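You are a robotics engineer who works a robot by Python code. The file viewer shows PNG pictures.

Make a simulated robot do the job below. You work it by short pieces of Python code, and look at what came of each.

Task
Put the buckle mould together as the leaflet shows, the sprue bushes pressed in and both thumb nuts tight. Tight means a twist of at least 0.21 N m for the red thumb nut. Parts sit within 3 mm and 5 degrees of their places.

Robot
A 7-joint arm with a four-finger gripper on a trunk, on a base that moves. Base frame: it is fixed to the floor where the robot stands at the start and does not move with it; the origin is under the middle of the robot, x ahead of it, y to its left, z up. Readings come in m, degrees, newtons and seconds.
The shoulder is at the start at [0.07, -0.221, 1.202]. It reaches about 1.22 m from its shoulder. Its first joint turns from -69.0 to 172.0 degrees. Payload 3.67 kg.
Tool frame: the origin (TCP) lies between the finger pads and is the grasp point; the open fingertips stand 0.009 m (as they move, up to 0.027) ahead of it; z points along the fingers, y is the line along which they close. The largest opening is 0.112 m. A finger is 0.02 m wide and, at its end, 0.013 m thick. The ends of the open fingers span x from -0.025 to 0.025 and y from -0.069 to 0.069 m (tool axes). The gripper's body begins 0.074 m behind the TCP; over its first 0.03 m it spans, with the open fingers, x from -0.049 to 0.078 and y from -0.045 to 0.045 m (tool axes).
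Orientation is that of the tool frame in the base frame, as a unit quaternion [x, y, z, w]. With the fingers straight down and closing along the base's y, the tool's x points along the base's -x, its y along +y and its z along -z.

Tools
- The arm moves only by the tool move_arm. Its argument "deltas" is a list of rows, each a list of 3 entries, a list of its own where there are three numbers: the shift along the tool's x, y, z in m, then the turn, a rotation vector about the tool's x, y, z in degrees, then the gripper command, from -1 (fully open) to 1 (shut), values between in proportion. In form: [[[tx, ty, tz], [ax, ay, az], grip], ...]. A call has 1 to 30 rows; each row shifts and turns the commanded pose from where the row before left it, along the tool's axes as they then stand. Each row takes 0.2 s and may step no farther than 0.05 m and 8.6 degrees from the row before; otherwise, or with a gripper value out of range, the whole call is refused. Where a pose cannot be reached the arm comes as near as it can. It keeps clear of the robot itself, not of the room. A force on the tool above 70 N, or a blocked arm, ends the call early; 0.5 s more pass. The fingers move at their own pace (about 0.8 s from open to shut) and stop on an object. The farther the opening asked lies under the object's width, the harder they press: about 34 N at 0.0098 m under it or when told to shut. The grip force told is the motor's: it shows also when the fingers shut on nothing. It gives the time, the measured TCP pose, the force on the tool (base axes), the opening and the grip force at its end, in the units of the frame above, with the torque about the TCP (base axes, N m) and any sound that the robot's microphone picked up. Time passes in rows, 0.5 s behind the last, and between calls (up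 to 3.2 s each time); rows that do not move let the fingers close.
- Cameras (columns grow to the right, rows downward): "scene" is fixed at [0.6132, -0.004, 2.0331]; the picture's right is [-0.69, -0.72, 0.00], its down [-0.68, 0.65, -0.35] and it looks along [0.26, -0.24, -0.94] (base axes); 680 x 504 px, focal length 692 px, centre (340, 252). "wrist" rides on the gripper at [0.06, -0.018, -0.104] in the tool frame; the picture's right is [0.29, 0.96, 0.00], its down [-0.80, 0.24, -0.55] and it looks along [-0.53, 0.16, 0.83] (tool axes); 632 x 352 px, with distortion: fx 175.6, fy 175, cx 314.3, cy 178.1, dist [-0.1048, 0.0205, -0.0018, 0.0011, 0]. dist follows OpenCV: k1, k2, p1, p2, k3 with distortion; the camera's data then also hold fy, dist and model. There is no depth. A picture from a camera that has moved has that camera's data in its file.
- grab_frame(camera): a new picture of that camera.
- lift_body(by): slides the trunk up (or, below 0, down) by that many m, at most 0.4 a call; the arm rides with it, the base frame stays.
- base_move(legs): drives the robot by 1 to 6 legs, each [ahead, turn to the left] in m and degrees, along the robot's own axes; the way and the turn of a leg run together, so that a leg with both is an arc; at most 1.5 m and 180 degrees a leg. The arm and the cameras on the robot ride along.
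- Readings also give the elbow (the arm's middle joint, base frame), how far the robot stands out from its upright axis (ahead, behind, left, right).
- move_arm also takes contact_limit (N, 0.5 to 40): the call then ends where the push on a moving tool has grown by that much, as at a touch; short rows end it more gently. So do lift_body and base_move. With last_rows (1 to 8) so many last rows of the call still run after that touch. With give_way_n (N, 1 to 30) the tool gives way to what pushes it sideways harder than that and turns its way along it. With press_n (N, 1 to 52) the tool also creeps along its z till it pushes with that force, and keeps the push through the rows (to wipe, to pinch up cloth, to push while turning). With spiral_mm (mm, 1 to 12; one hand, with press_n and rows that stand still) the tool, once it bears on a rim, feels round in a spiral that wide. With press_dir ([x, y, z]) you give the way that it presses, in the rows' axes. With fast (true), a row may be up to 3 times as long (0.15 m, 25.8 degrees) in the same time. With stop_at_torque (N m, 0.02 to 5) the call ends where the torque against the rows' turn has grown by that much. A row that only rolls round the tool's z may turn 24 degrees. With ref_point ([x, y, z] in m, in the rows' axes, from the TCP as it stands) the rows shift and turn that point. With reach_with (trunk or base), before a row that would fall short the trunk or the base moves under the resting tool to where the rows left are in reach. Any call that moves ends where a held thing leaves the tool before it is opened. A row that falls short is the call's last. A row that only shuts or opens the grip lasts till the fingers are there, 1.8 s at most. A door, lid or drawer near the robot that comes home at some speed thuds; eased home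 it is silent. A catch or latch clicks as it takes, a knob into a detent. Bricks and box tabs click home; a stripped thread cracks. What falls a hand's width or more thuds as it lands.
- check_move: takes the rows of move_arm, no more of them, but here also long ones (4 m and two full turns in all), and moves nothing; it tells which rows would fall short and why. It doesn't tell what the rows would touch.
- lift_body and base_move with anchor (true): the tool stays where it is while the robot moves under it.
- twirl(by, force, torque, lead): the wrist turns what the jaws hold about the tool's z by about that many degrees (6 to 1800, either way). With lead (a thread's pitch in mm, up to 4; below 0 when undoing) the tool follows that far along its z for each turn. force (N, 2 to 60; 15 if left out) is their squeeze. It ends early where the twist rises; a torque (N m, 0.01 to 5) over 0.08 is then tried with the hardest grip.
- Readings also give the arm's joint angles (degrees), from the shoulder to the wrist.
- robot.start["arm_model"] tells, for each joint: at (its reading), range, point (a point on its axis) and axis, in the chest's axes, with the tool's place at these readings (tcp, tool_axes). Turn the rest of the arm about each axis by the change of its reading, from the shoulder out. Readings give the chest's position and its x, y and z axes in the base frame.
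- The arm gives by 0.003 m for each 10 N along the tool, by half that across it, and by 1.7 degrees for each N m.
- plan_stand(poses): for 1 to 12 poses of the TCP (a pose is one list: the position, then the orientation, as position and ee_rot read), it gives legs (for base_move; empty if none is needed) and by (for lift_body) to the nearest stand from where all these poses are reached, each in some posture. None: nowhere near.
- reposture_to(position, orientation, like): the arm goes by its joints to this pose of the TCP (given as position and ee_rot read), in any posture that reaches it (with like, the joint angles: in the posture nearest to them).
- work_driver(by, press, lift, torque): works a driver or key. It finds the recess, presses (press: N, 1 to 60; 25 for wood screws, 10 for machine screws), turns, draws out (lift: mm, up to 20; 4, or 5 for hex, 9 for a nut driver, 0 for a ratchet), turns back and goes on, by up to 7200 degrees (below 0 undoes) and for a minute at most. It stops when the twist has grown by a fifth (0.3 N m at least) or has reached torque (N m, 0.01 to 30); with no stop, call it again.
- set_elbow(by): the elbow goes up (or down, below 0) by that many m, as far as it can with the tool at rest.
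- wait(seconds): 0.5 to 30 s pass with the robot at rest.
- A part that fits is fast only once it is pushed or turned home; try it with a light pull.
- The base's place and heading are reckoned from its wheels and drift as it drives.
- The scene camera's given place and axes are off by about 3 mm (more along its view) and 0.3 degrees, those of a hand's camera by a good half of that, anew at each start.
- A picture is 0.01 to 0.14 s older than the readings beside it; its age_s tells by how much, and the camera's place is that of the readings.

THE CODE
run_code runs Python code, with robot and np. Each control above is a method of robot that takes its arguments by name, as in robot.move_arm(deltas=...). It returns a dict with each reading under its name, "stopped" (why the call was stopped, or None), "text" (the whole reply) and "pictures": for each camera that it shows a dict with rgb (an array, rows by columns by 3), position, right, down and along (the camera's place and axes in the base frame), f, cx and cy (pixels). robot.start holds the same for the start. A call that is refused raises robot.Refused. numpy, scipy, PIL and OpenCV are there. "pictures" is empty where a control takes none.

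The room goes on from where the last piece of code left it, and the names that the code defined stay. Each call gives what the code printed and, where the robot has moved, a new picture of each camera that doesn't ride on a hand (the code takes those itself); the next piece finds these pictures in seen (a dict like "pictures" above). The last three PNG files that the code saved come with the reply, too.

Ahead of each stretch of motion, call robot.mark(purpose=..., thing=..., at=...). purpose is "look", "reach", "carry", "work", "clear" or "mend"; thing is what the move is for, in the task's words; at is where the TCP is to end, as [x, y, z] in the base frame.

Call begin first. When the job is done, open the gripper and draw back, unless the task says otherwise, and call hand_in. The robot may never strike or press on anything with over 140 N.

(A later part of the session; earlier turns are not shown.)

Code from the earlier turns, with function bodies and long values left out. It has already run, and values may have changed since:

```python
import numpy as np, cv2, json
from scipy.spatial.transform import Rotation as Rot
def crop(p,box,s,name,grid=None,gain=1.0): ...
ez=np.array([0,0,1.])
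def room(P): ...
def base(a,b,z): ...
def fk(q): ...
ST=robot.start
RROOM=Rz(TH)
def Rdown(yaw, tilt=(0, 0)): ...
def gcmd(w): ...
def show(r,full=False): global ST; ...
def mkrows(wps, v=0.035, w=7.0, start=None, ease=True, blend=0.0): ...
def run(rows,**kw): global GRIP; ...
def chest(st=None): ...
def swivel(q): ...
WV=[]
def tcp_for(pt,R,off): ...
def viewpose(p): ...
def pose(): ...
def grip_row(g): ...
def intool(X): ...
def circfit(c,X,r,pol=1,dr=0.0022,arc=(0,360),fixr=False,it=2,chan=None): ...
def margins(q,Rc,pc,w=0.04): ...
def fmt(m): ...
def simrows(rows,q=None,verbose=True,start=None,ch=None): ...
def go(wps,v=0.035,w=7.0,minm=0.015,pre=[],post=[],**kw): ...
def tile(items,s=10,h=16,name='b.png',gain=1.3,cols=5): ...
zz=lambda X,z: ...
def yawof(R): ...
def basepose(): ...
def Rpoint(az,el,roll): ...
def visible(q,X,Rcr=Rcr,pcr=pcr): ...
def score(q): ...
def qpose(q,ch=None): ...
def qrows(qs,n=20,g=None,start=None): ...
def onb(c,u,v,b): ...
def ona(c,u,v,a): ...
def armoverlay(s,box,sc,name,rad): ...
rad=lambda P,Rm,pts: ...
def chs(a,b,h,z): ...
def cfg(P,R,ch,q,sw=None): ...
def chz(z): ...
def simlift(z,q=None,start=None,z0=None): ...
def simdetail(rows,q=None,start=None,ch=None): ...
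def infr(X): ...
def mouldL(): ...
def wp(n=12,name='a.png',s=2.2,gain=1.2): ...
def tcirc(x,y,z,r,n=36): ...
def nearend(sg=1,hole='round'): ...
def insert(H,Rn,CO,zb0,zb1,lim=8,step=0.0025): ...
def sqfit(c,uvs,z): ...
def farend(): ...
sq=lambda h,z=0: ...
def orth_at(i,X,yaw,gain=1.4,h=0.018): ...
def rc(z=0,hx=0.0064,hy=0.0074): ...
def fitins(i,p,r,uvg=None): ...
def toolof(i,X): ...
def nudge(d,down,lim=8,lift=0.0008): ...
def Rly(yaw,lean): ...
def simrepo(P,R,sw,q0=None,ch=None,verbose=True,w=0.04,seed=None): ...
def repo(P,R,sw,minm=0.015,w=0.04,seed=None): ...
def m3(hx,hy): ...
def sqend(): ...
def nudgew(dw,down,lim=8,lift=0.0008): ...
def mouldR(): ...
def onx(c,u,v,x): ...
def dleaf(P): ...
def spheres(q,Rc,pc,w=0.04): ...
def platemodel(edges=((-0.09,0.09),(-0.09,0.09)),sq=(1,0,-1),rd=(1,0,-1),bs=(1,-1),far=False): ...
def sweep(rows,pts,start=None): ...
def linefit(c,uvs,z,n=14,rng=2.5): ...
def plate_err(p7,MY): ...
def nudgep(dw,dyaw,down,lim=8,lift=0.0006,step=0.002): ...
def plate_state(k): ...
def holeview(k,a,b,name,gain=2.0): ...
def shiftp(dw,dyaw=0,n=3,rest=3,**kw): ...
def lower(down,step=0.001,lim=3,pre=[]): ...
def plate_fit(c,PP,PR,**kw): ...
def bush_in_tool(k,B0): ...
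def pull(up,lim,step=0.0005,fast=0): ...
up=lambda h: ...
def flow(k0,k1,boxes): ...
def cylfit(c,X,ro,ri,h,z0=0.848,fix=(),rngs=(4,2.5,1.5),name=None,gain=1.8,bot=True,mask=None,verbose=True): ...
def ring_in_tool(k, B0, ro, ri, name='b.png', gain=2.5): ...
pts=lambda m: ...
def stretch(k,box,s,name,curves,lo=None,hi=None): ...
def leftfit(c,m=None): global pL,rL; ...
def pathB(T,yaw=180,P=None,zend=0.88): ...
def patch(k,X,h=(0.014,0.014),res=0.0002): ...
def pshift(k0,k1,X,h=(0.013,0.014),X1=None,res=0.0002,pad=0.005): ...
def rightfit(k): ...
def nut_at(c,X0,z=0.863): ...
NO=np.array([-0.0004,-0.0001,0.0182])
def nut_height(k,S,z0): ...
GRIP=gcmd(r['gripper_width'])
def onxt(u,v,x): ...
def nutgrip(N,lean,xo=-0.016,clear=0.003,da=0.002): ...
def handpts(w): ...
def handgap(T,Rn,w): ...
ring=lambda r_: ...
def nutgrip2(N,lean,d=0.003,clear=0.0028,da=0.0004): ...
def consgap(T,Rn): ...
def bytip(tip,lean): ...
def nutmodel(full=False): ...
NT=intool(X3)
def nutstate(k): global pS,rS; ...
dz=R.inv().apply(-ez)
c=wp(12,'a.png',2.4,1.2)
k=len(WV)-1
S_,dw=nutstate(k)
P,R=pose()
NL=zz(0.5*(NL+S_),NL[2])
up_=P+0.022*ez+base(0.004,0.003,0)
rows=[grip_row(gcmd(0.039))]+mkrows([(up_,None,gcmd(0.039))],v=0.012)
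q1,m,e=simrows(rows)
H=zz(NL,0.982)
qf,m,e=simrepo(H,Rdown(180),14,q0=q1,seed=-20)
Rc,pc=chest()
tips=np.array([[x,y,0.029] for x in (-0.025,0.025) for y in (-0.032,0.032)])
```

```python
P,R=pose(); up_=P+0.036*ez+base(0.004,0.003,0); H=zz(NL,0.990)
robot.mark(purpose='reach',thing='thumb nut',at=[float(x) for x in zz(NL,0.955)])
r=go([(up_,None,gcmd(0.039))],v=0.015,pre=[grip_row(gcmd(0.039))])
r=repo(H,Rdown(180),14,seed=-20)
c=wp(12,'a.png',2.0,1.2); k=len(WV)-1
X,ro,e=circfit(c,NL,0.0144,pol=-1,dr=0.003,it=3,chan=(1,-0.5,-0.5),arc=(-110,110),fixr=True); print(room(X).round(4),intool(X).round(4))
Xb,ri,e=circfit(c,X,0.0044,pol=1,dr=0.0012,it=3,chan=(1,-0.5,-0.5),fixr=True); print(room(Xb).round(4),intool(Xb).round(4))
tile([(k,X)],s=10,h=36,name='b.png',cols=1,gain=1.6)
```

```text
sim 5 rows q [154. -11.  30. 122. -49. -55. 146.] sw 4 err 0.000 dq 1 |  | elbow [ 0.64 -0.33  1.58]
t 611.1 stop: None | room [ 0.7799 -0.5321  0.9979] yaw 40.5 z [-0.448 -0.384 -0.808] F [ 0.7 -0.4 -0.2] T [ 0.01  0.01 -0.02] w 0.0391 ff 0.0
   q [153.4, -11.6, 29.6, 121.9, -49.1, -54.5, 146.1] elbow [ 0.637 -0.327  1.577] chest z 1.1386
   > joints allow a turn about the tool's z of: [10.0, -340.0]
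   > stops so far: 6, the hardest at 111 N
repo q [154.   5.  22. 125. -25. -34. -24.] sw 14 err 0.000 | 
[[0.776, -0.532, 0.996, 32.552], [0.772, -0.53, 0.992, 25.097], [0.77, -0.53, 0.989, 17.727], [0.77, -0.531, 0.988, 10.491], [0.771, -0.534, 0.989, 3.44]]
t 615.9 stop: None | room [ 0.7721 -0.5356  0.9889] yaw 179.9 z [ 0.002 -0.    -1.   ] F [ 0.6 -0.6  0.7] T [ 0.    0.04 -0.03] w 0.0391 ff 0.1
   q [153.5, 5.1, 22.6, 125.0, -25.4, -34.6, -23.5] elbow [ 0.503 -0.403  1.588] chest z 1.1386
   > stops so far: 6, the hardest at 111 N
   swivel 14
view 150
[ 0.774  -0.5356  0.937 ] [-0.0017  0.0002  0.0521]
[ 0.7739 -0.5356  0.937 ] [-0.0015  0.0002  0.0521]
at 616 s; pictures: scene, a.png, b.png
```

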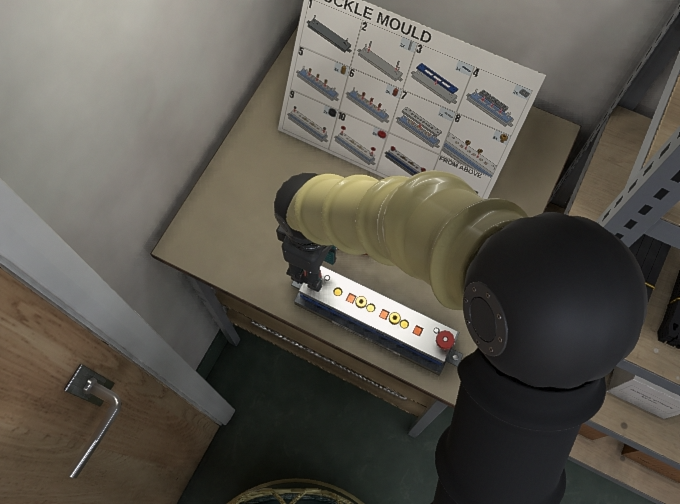

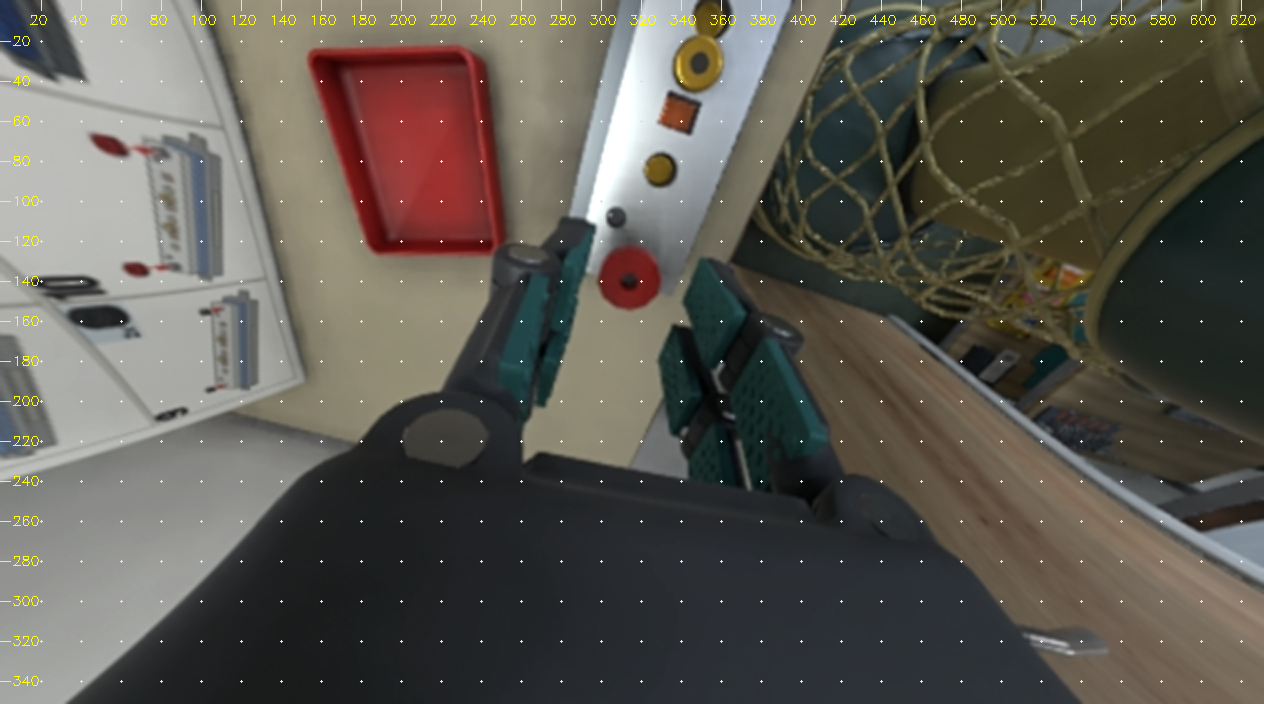

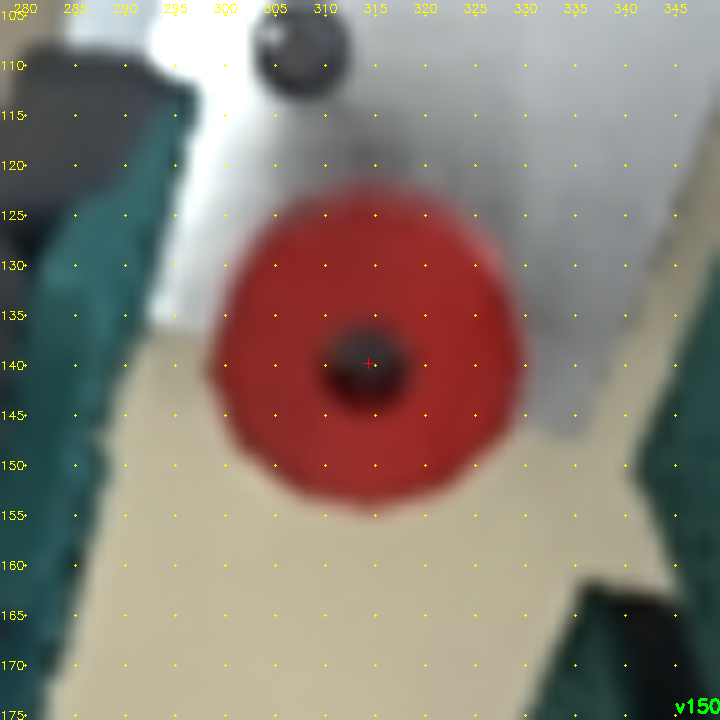

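```python
NL=zz(0.5*(X+Xb),0.937); P,R=pose()
r=go([(tcp_for(NL,R,np.array([-0.0004,0,0.0175])),None,None)],v=0.012,contact_limit=6)
c=wp(12,'a.png',2.0,1.2); k=len(WV)-1
X,ro,e=circfit(c,NL,0.0144,pol=-1,dr=0.003,it=3,chan=(1,-0.5,-0.5),arc=(-110,110),fixr=True); print(room(X).round(4),intool(X).round(4))
Xb,ri,e=circfit(c,X,0.0044,pol=1,dr=0.0012,it=3,chan=(1,-0.5,-0.5),fixr=True); print(room(Xb).round(4),intool(Xb).round(4))
CO=np.array([-0.0004,0,0.033]); S1,dw=leftfit(c)
tile([(k,X)],s=10,h=36,name='b.png',cols=1,gain=1.6)
```

```text
sim 4 rows q [150.   3.  22. 125. -26. -30. -23.] sw 13 err 0.000 dq 1 |  | elbow [ 0.53 -0.42  1.57]
t 617.8 stop: None | room [ 0.7716 -0.5362  0.9551] yaw 179.8 z [ 0.  0. -1.] F [ 0.3 -0.3 -0.2] T [ 0.03 -0.   -0.03] w 0.0391 ff 0.1
   q [150.5, 3.2, 21.4, 125.3, -26.3, -30.4, -22.7] elbow [ 0.529 -0.414  1.577] chest z 1.1386
   > joints allow a turn about the tool's z of: [100.0, -190.0]
   > stops so far: 6, the hardest at 111 N
view 151
[ 0.7735 -0.5348  0.937 ] [-0.0014  0.0009  0.0182]
[ 0.7734 -0.5346  0.937 ] [-0.0013  0.0011  0.0182]
fit d mm [-0.14  1.03 -0.43] deg [-0.   -0.   -0.01] n 36 / 36 med px 0.19
stud [ 0.7737 -0.5342  0.9073] held bottom [ 0.7725 -0.5357  0.9222] d mm [1.19 1.46]
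at 618 s; pictures: scene, a.png, b.png
```

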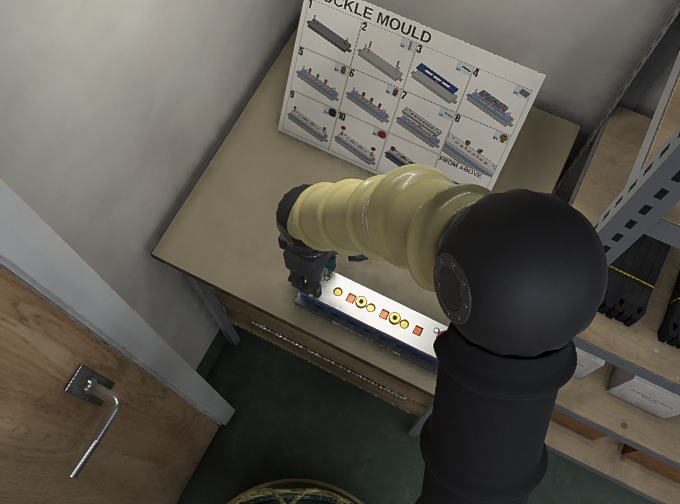

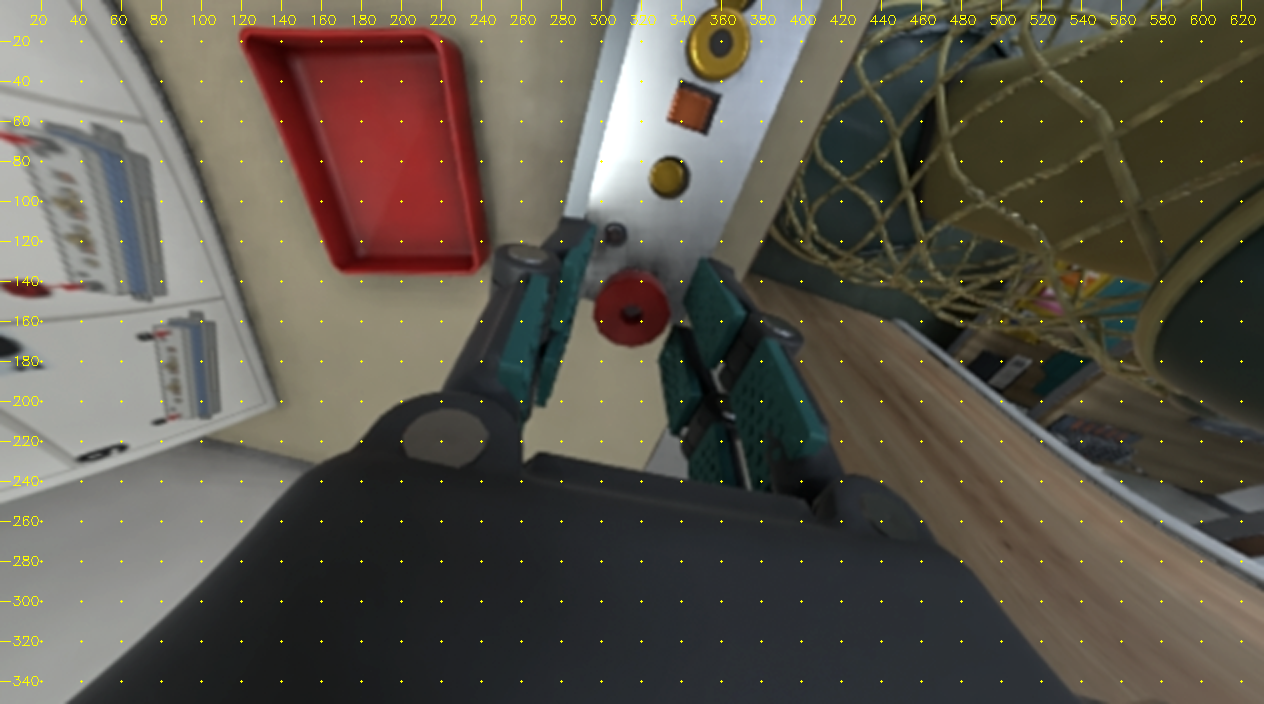

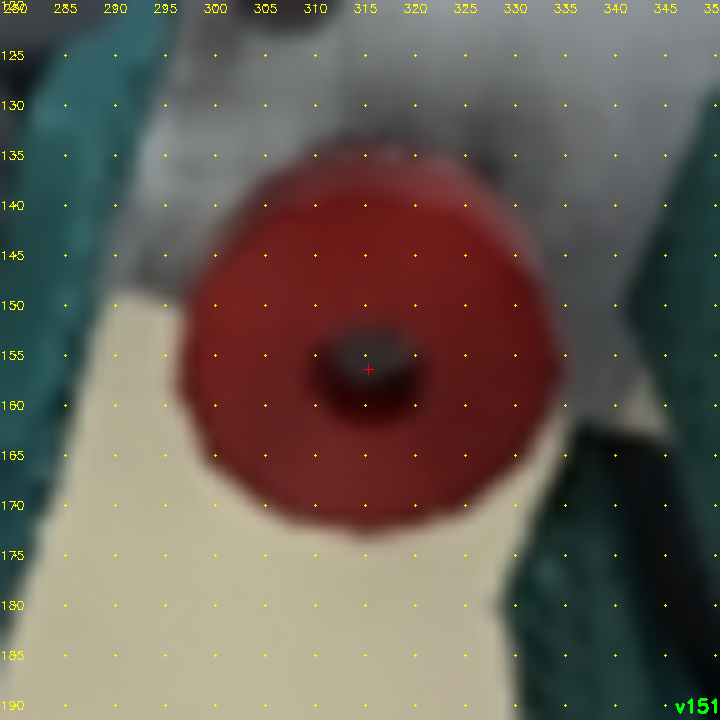

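```python
P,R=pose(); NL=zz(0.5*(X+Xb),0.937)
robot.mark(purpose='work',thing='thumb nut',at=[float(x) for x in zz(NL,0.949)])
Rn=R*Rot.from_rotvec([0,0,np.radians(-30)]); Tn=tcp_for(NL,Rn,np.array([-0.0004,0,0.0177]))
r=go([(Tn,Rn,gcmd(0.037))],v=0.002,w=8,minm=0.02)
c=wp(12,'a.png',2.0,1.2)
X,ro,e=circfit(c,NL,0.0144,pol=-1,dr=0.003,it=3,chan=(1,-0.5,-0.5),arc=(-80,140),fixr=True); off=intool(X); print(room(X).round(4),off.round(4))
if np.hypot(off[0]+0.0004,off[1])<0.0010:
    r=show(robot.twirl(by=1800,force=15,torque=0.3,lead=1.25)); GRIP=gcmd(r['gripper_width'])
    c=wp(12,'a.png',2.0,1.2)
    P,R=pose(); tile([(len(WV)-1,P+R.apply(NO))],s=10,h=36,name='b.png',cols=1,gain=1.6)
```

```text
sim 5 rows q [148.   9.  26. 125. -38. -34. -42.] sw 20 err 0.000 dq 5 |  | elbow [ 0.49 -0.45  1.56]
t 619.2 stop: None | room [ 0.7721 -0.5365  0.9555] yaw -150.1 z [ 0.  0. -1.] F [0.3 0.1 0.2] T [ 0.03 -0.   -0.06] w 0.0368 ff 0.1
   q [148.0, 8.7, 25.5, 125.3, -38.0, -34.0, -42.4] elbow [ 0.495 -0.451  1.56 ] chest z 1.1386
   > joints allow a turn about the tool's z of: [130.0, -160.0]
   > stops so far: 6, the hardest at 111 N
view 152
[ 0.7728 -0.5357  0.937 ] [-0.0009  0.0005  0.0179]
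t 631.0 stop: the arm was blocked (forearm on something outside); the commanded pose is now the measured one | room [ 0.7742 -0.535   0.9553] yaw -170.3 z [-0.    -0.004 -1.   ] F [0.2 0.6 0.1] T [ 0.    0.01 -0.03] w 0.0392 ff 0.0
   q [138.8, 23.0, 38.6, 125.4, -60.2, -47.7, -3.3] elbow [ 0.405 -0.542  1.485] chest z 1.1384
   > the forearm leant on something, up to 17 N
   > stops so far: 7, the hardest at 111 N
   > stopped: the arm was blocked (forearm on something outside); the commanded pose is now the measured one
   > fingers rolled: 110.0
   > strokes: 2
view 153
at 631 s; pictures: scene, a.png, b.png
```

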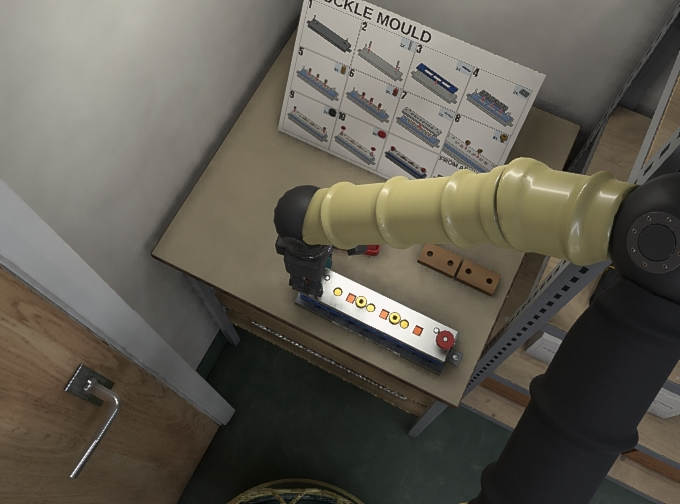

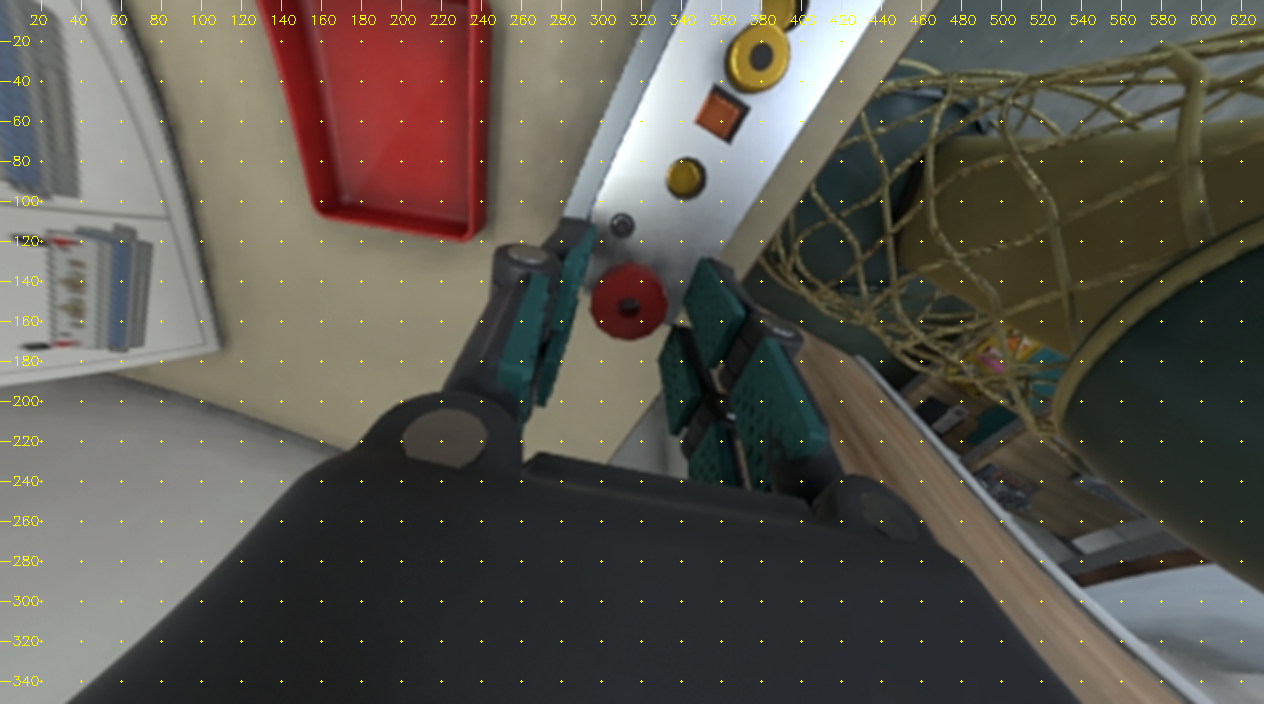

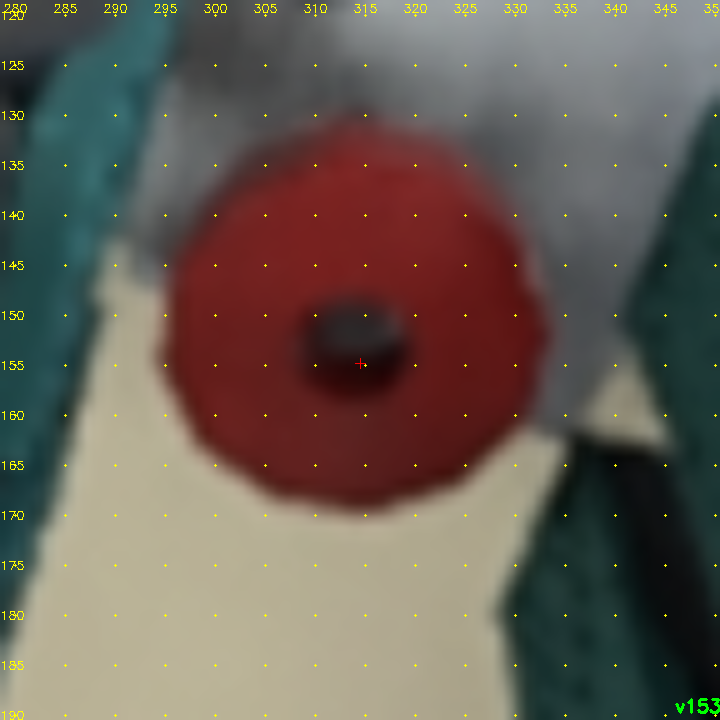

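```python
q152=np.array(WV[152]['st']['joint angles']); P2,R2=viewpose(WV[152])
roll=lambda a:[[[0,0,0],[0,0,a/10],GRIP]]*10
for a in (60,80,95,110): print(a); simrows(roll(a),q=q152,start=(P2,R2))
q=np.array(ST['joint angles']); Rc,pc=chest(); print('now',swivel(q),fmt(margins(q,RROOM.T@Rc,room(pc))))
P,R=pose(); a0,b0,h0=basepose()
for dh in (0,12,20):
    ch=chs(a0,b0,h0+dh,pc[2])
    for sw in (10,18,26):
        qq,e,M=cfg(P,Rdown(190),ch,q152,sw); print('turn',dh,'sw',sw,qq.round(),fmt(M),end=' -> '); simrows(roll(127),q=qq,start=(P,Rdown(190)),ch=ch)
```

```text
60
sim 10 rows q [152.  -2.  18. 125. -14. -28.  -4.] sw 6 err 0.000 dq 4 |  | elbow [ 0.56 -0.38  1.58]
80
sim 10 rows q [153.  -6.  16. 125.  -5. -28.   8.] sw 2 err 0.000 dq 5 |  | elbow [ 0.59 -0.36  1.58]
95
sim 10 rows q [154.  -8.  14. 125.   2. -28.  16.] sw -1 err 0.000 dq 6 |  | elbow [ 0.6  -0.35  1.59]
110
sim 10 rows q [155. -11.  13. 125.   8. -28.  25.] sw -4 err 0.000 dq 7 |  | elbow [ 0.62 -0.33  1.58]
now 39.981608146379436 rack -15
turn 0 sw 10 [151.   1.  20. 125. -21. -29. -38.]  -> sim 10 rows q [157. -22.   6. 125.  34. -33.  39.] sw -18 err 0.000 dq 8 |  | elbow [ 0.7  -0.26  1.56]
turn 0 sw 18 [149.   7.  24. 125. -34. -33. -26.]  -> sim 10 rows q [156. -16.  10. 125.  20. -29.  52.] sw -10 err 0.000 dq 8 |  | elbow [ 0.65 -0.3   1.58]
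turn 0 sw 26 [146.  13.  29. 125. -46. -37. -16.] rack 59 -> sim 10 rows q [154. -10.  14. 125.   6. -28.  65.] sw -3 err 0.000 dq 9 |  | elbow [ 0.61 -0.34  1.58]
turn 12 sw 10 [155.   7.   9. 132. -24. -26. -35.]  -> sim 10 rows q [156. -15.  -4. 132.  33. -29.  38.] sw -15 err 0.000 dq 8 |  | elbow [ 0.7  -0.29  1.58]
turn 12 sw 18 [154.  14.  13. 132. -38. -30. -22.]  -> sim 10 rows q [156.  -8.  -0. 132.  18. -26.  52.] sw -8 err 0.000 dq 8 |  | elbow [ 0.66 -0.32  1.59]
turn 12 sw 26 [152.  21.  17. 132. -49. -35. -12.] rack 48 -> sim 10 rows q [156.  -3.   3. 132.   3. -24.  66.] sw -1 err 0.000 dq 9 |  | elbow [ 0.63 -0.36  1.6 ]
turn 20 sw 10 [158.  11.  -0. 135. -25. -24. -35.]  -> sim 10 rows q [156. -10. -11. 136.  33. -26.  37.] sw -14 err 0.000 dq 8 |  | elbow [ 0.71 -0.3   1.59]
turn 20 sw 18 [158.  18.   3. 135. -40. -29. -21.]  -> sim 10 rows q [157.  -4.  -8. 136.  17. -23.  52.] sw -6 err 0.000 dq 8 |  | elbow [ 0.67 -0.34  1.6 ]
turn 20 sw 26 [157.  25.   7. 135. -51. -34. -10.] rack 46 -> sim 10 rows q [158.   2.  -5. 136.   1. -22.  67.] sw -0 err 0.000 dq 9 |  | elbow [ 0.63 -0.37  1.61]
at 631 s; pictures: none, as the robot has not moved
```

```python
P,R=pose()
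robot.mark(purpose='mend',thing='thumb nut',at=[float(x) for x in P])
r=show(robot.set_elbow(by=0.065))
q=np.array(ST['joint angles']); Rc,pc=chest(); print('swivel',swivel(q),fmt(margins(q,RROOM.T@Rc,room(pc))))
c=wp(12,'a.png',2.0,1.2)
X,ro,e=circfit(c,zz(NL,0.9366),0.0144,pol=-1,dr=0.003,it=3,chan=(1,-0.5,-0.5),arc=(-100,120),fixr=True); off=intool(X); print(room(X).round(4),off.round(4))
simrows(roll(90));
```

```text
t 632.1 stop: None | room [ 0.7745 -0.5349  0.9553] yaw -170.3 z [-0.    -0.004 -1.   ] F [0.1 0.8 0.5] T [0.   0.01 0.04] w 0.0392 ff 0.2
   q [146.6, 11.3, 27.7, 125.4, -43.4, -35.9, -17.0] elbow [ 0.473 -0.467  1.549] chest z 1.1383
   > the forearm leant on something, up to 5 N
   > stops so far: 7, the hardest at 111 N
swivel 23.691195682411507 
view 154
[ 0.7736 -0.5358  0.9366] [ 0.0015 -0.0011  0.0184]
sim 10 rows q [153.  -5.  17. 125.  -7. -28.  40.] sw 3 err 0.000 dq 6 |  | elbow [ 0.58 -0.37  1.58]
at 632 s; pictures: scene, a.png
```

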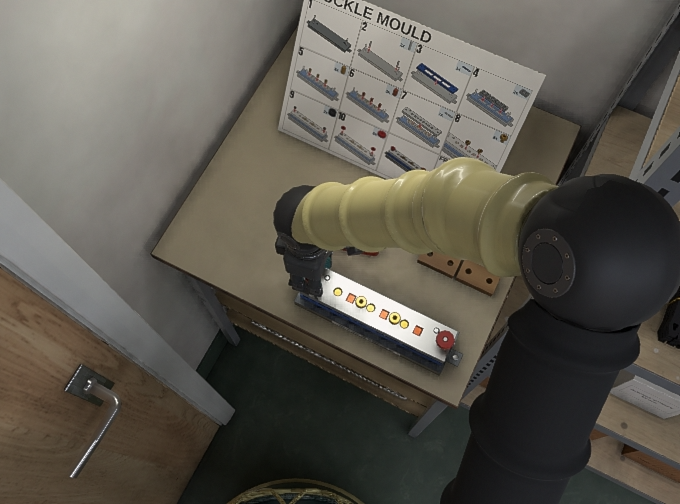

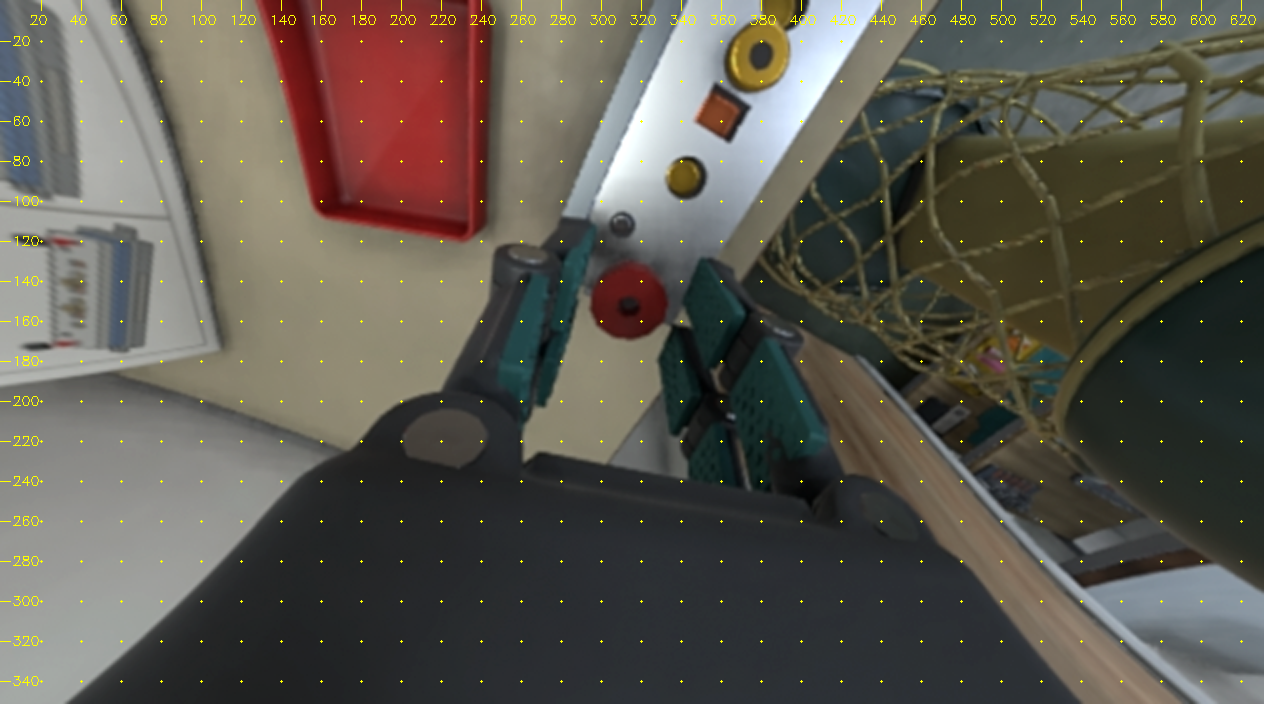

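```python
q136=np.array(WV[136]['st']['joint angles']); simrows(roll(127),q=q136,start=viewpose(WV[136]))
q137=np.array(WV[137]['st']['joint angles']); simrows(roll(127),q=q137,start=viewpose(WV[137]))
robot.mark(purpose='work',thing='thumb nut',at=[float(x) for x in zz(X,0.949)])
d=np.array([off[0]+0.0004,off[1],0.0005])*np.array([0.9,0.9,1])
r=run([[[float(x) for x in d],[0,0,0],gcmd(0.033)],grip_row(gcmd(0.027)),grip_row(gcmd(0.0205))])
LEAD=0.00125
def fwd(a,n=8): return run([[[0,0,LEAD*a/n/360],[0,0,a/n],GRIP]]*n,stop_at_torque=0.12)
r=fwd(88)
q=np.array(ST['joint angles']); print('swivel',swivel(q))
```

```text
sim 10 rows q [158. -12. -16. 142.  43. -25.  14.] sw -17 err 0.000 dq 8 | rack 45 | elbow [ 0.6  -0.31  1.6 ]
sim 10 rows q [159.  -7. -13. 142.  32. -21.  25.] sw -11 err 0.000 dq 7 | rack 48 | elbow [ 0.56 -0.32  1.61]
t 632.9 stop: None | room [ 0.7722 -0.5344  0.9545] yaw -170.4 z [ 0.002 -0.    -1.   ] F [0.8 3.3 0.4] T [ 0.07 -0.06  0.  ] w 0.0263 ff 14.8
   q [146.4, 11.7, 27.7, 125.4, -43.4, -36.0, -17.2] elbow [ 0.475 -0.47   1.549] chest z 1.1382
   > mean force: [0.55, 3.61, 0.18]
   > joints allow a turn about the tool's z of: [140.0, -180.0]
   > stops so far: 7, the hardest at 111 N
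t 634.9 stop: None | room [ 0.7725 -0.5341  0.9542] yaw 101.9 z [ 0.003 -0.    -1.   ] F [6.6 3.6 0. ] T [ 0.1  -0.22  0.04] w 0.0256 ff 14.9
   q [153.1, -4.8, 16.4, 125.5, -6.6, -27.4, 37.3] elbow [ 0.583 -0.367  1.583] chest z 1.1382
   > joints allow a turn about the tool's z of: [50.0, -260.0]
   > stops so far: 7, the hardest at 111 N
swivel 3.2296156255064323
at 635 s; pictures: scene
```

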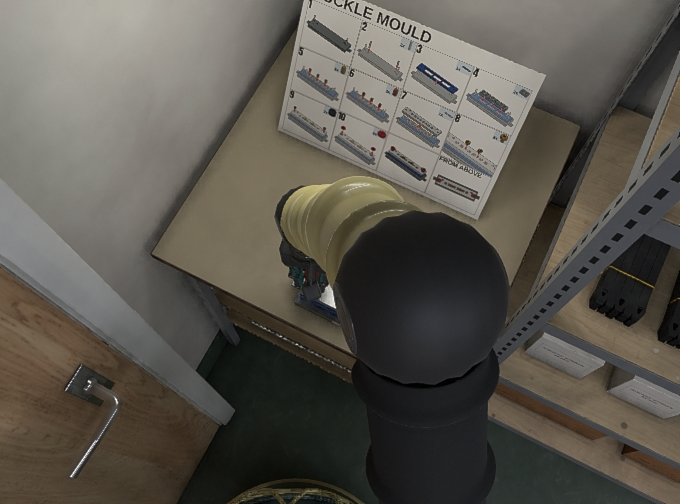

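```python
def quiet(rows,**kw):
    global GRIP,ST
    r=robot.move_arm(deltas=rows,**kw); GRIP=rows[-1][2]; ST=r; return r
def back(a,corr,n=6):
    P,R=pose(); rows=[grip_row(gcmd(0.036))]; Rr_=R
    for i in range(n):
        rows.append([[float(x) for x in Rr_.inv().apply(corr/n)],[0,0,-a/n],gcmd(0.036)]); Rr_=Rr_*Rot.from_rotvec([0,0,np.radians(-a/n)])
    return quiet(rows+[grip_row(gcmd(0.0205))])
def fwd(a,n=8): return quiet([[[0,0,LEAD*a/n/360],[0,0,a/n],GRIP]]*n,stop_at_torque=0.12)
total=198; Fs=np.array([0.55,3.61,0]); Fe=np.array(ST['force']); seated=False
def strokes(N):
    global total,Fs,Fe,seated
    for i in range(N):
        q=np.array(ST['joint angles'])
        if swivel(q)>11: print('elbow moved',swivel(q)); return
        corr=zz((Fs+Fe)/2,0)*0.0001
        r=back(88,corr); Fs=np.array(r['force']); sw0=swivel(np.array(r['joint angles']))
        if r['stopped'] or not 0.024<r['gripper_width']<0.029: show(r); return
        y0=yawof(pose()[1]); r=fwd(88); Fe=np.array(r['force']); y1=yawof(pose()[1]); total+=(y0-y1)%360
        print('total %.0f'%total,'sw %.0f -> %.0f'%(sw0,swivel(np.array(r['joint angles']))),'j2',r['joint angles'][1],'z',r['position'][2],'F',room(Fs).round(1),room(Fe).round(1),'Tz',r['ft_torque'][2],'w',r['gripper_width'],r['stopped'] or '',[l for l in r['text'].split('\n') if 'heard' in l or 'leant' in l])
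        if r['stopped']: seated=True; return
strokes(5)
c=wp(12,'a.png',2.0,1.2); P,R=pose(); tile([(len(WV)-1,P+R.apply(NO))],s=10,h=36,name='b.png',cols=1,gain=1.6)
```

```text
total 286 sw 23 -> 3 j2 -5.1 z 0.9543 F [1.  3.  1.7] [2.8 2.4 0.2] Tz 0.02 w 0.0256  []
total 375 sw 23 -> 4 j2 -4.6 z 0.9535 F [0.3 0.8 0.5] [1.7 6.2 0.1] Tz 0.04 w 0.0259  []
total 463 sw 23 -> 3 j2 -4.8 z 0.9554 F [ 1.8  2.6 -0.2] [1.3 1.9 0.9] Tz 0.01 w 0.0261  []
total 551 sw 23 -> 4 j2 -4.5 z 0.9535 F [0.4 1.8 0.1] [ 3.6  2.7 -0.5] Tz 0.01 w 0.0261  []
total 639 sw 23 -> 3 j2 -5.1 z 0.9533 F [0.5 0.  0.4] [1.7 1.8 0. ] Tz -0.05 w 0.0261  []
view 155
at 660 s; pictures: scene, a.png, b.png
```

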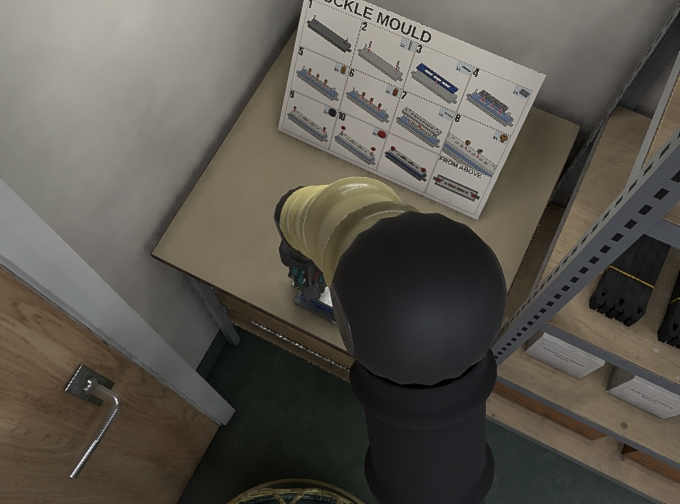

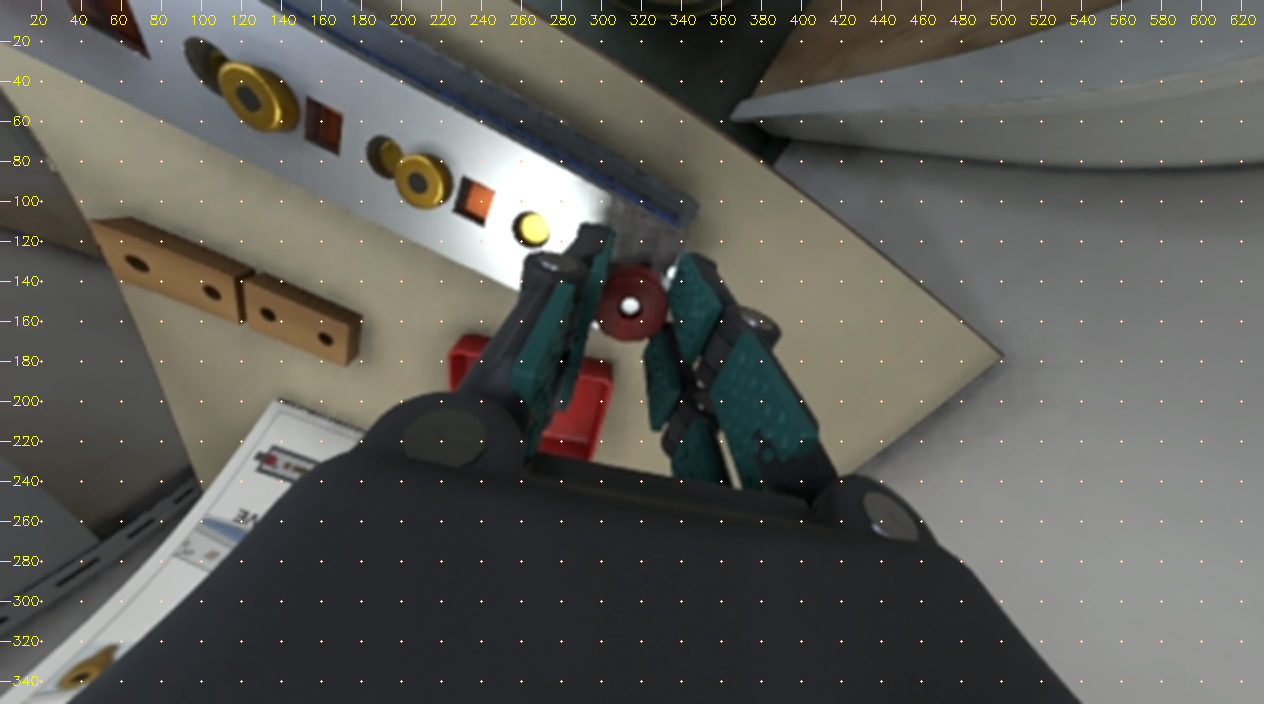

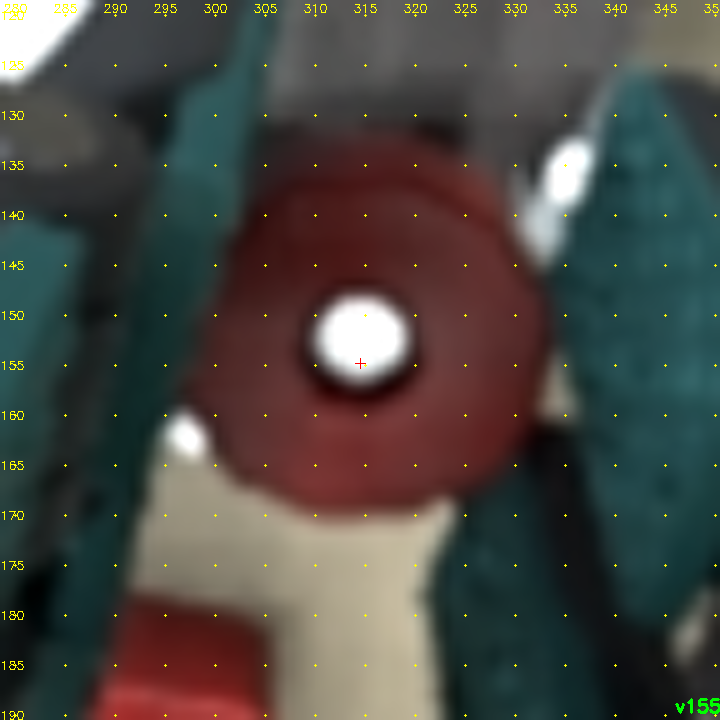

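```python
strokes(13)
c=wp(12,'a.png',2.0,1.2); P,R=pose(); tile([(len(WV)-1,P+R.apply(NO))],s=10,h=36,name='b.png',cols=1,gain=1.6); show(ST)
```

```text
total 727 sw 24 -> 4 j2 -4.5 z 0.9539 F [0.5 0.1 0.3] [ 1.4  1.5 -1. ] Tz 0.02 w 0.026  []
total 815 sw 24 -> 4 j2 -4.4 z 0.9547 F [-1.1  0.9  0.3] [ 3.8 -0.9 -1. ] Tz 0.05 w 0.026  []
total 903 sw 24 -> 4 j2 -4.4 z 0.9535 F [ 0.6 -0.5  0.1] [ 0.6  0.7 -0.2] Tz 0.05 w 0.0265  []
total 991 sw 24 -> 5 j2 -3.8 z 0.953 F [-0.   0.9  0.1] [ 0.4  0.9 -1. ] Tz 0.08 w 0.0265  []
total 1079 sw 25 -> 5 j2 -3.7 z 0.9542 F [0.  0.3 2.2] [ 0.9  1.8 -0.4] Tz 0.1 w 0.0265  []
total 1167 sw 25 -> 4 j2 -3.9 z 0.9544 F [ 0.2 -0.5 -0.4] [ 0.6  1.5 -0.4] Tz 0.15 w 0.0268  []
total 1229 sw 25 -> 10 j2 0.5 z 0.9541 F [0.4 0.6 0.4] [ 1.6 -1.2  0.4] Tz 0.03 w 0.0263 stopped in row 7: the torque grew by the amount asked; the commanded pose is now the measured one []
view 156
t 695.1 stop: stopped in row 7: the torque grew by the amount asked; the commanded pose is now the measured one | room [ 0.7744 -0.5352  0.9538] yaw 127.4 z [ 0.004 -0.006 -1.   ] F [ 1.6 -1.2  0.4] T [-0.02  0.01  0.03] w 0.0263 ff 17.4
   q [151.4, 0.5, 20.0, 125.6, -21.2, -28.6, 25.4] elbow [ 0.545 -0.401  1.581] chest z 1.1379
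   > joints allow a turn about the tool's z of: [80.0, -240.0]
   > stops so far: 7, the hardest at 111 N
   > stopped in row 7: the torque grew by the amount asked; the commanded pose is now the measured one
at 695 s; pictures: scene, a.png, b.png
```

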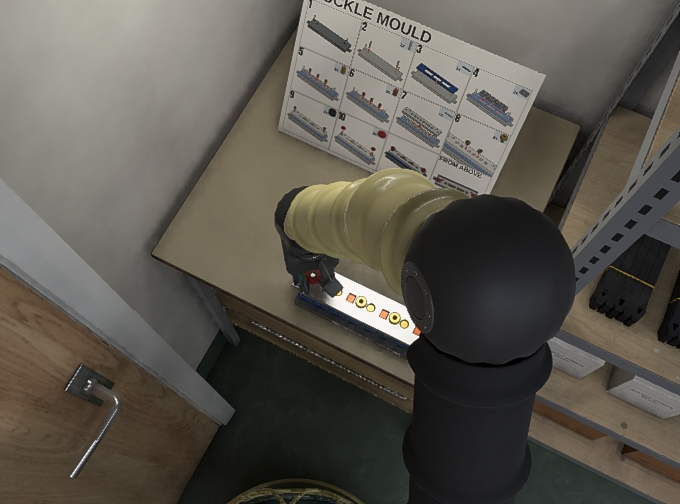

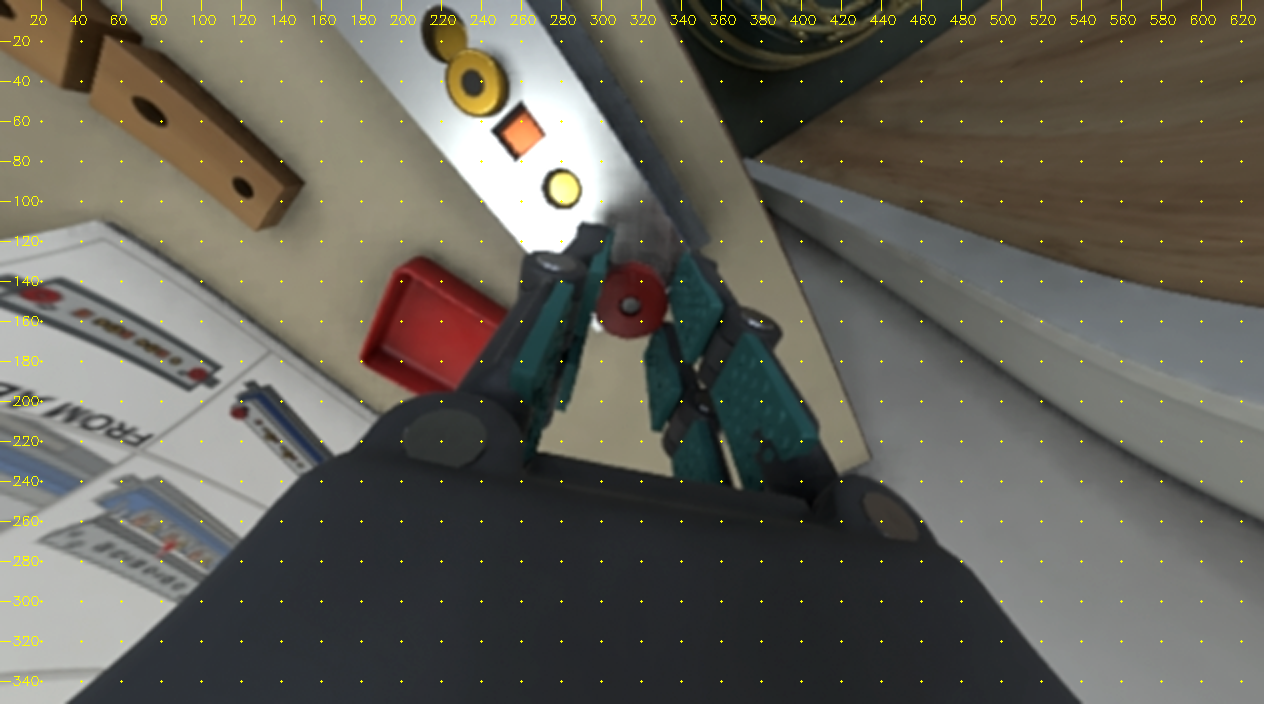

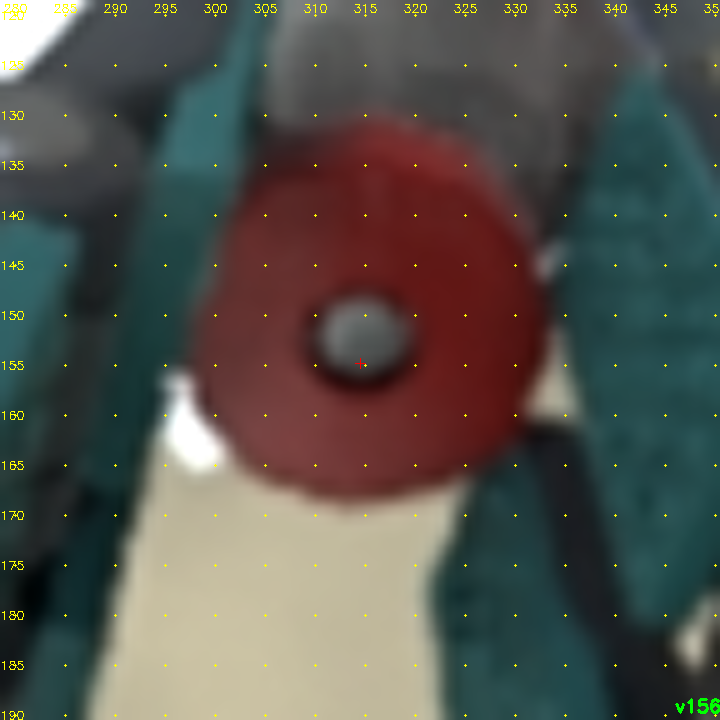

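```python
def back2(a,corr,n=6):
    P,R=pose(); rows=[grip_row(gcmd(0.036))]; Rr_=R
    for i in range(n):
        rows.append([[float(x) for x in Rr_.inv().apply(corr/n)],[0,0,-a/n],gcmd(0.036)]); Rr_=Rr_*Rot.from_rotvec([0,0,np.radians(-a/n)])
    return quiet(rows+[grip_row(gcmd(0.024)),grip_row(gcmd(0.015))])
a_back=60; corr=-0.003*ez
for i in range(6):
    if swivel(np.array(ST['joint angles']))+0.235*a_back>30: print('elbow'); break
    r=back2(a_back,corr); Fs=np.array(r['force']); T0=r['ft_torque'][2]; sw0=swivel(np.array(r['joint angles']))
    if r['stopped']: show(r); break
    y0=yawof(pose()[1]); r=quiet([[[0,0,LEAD*11/360],[0,0,11],GRIP]]*8,stop_at_torque=0.30); Fe=np.array(r['force']); y1=yawof(pose()[1]); a_back=(y0-y1)%360; total+=a_back
    print('total %.0f'%total,'sw %.0f'%sw0,'z',r['position'][2],'F',room(Fs).round(1),room(Fe).round(1),'Tz',T0,r['ft_torque'][2],'w',r['gripper_width'],r['finger_force'],r['stopped'] or '',[l for l in r['text'].split('\n') if 'heard' in l or 'leant' in l])
    if r['stopped']: break
    a_back=88; corr=zz((Fs+Fe)/2,0)*0.0001
c=wp(12,'a.png',2.0,1.2); P,R=pose(); tile([(len(WV)-1,P+R.apply(NO))],s=10,h=36,name='b.png',cols=1,gain=1.6); show(ST)
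```

```text
total 1317 sw 24 z 0.951 F [-0.4  1.6 -0.1] [ 2.  -1.3  0.5] Tz -0.01 0.24 w 0.0258 31.3  []
total 1405 sw 24 z 0.9511 F [-0.1 -0.3  0.7] [-0.4 -0.5  0. ] Tz 0.0 0.21 w 0.0258 30.9  []
total 1445 sw 25 z 0.9516 F [0.  1.5 0.1] [0.8 0.6 0.4] Tz 0.06 -0.12 w 0.0259 31.2 stopped in row 5: the torque grew by the amount asked; the commanded pose is now the measured one []
view 157
t 711.0 stop: stopped in row 5: the torque grew by the amount asked; the commanded pose is now the measured one | room [ 0.7745 -0.535   0.9518] yaw 147.7 z [ 0.005 -0.003 -1.   ] F [0.8 0.6 0.4] T [-0.1   0.09 -0.12] w 0.0259 ff 31.2
   q [149.6, 4.4, 22.4, 125.5, -30.0, -30.3, 12.9] elbow [ 0.522 -0.426  1.568] chest z 1.1383
   > joints allow a turn about the tool's z of: [110.0, -220.0]
   > stops so far: 7, the hardest at 111 N
   > stopped in row 5: the torque grew by the amount asked; the commanded pose is now the measured one
at 711 s; pictures: scene, a.png, b.png
```

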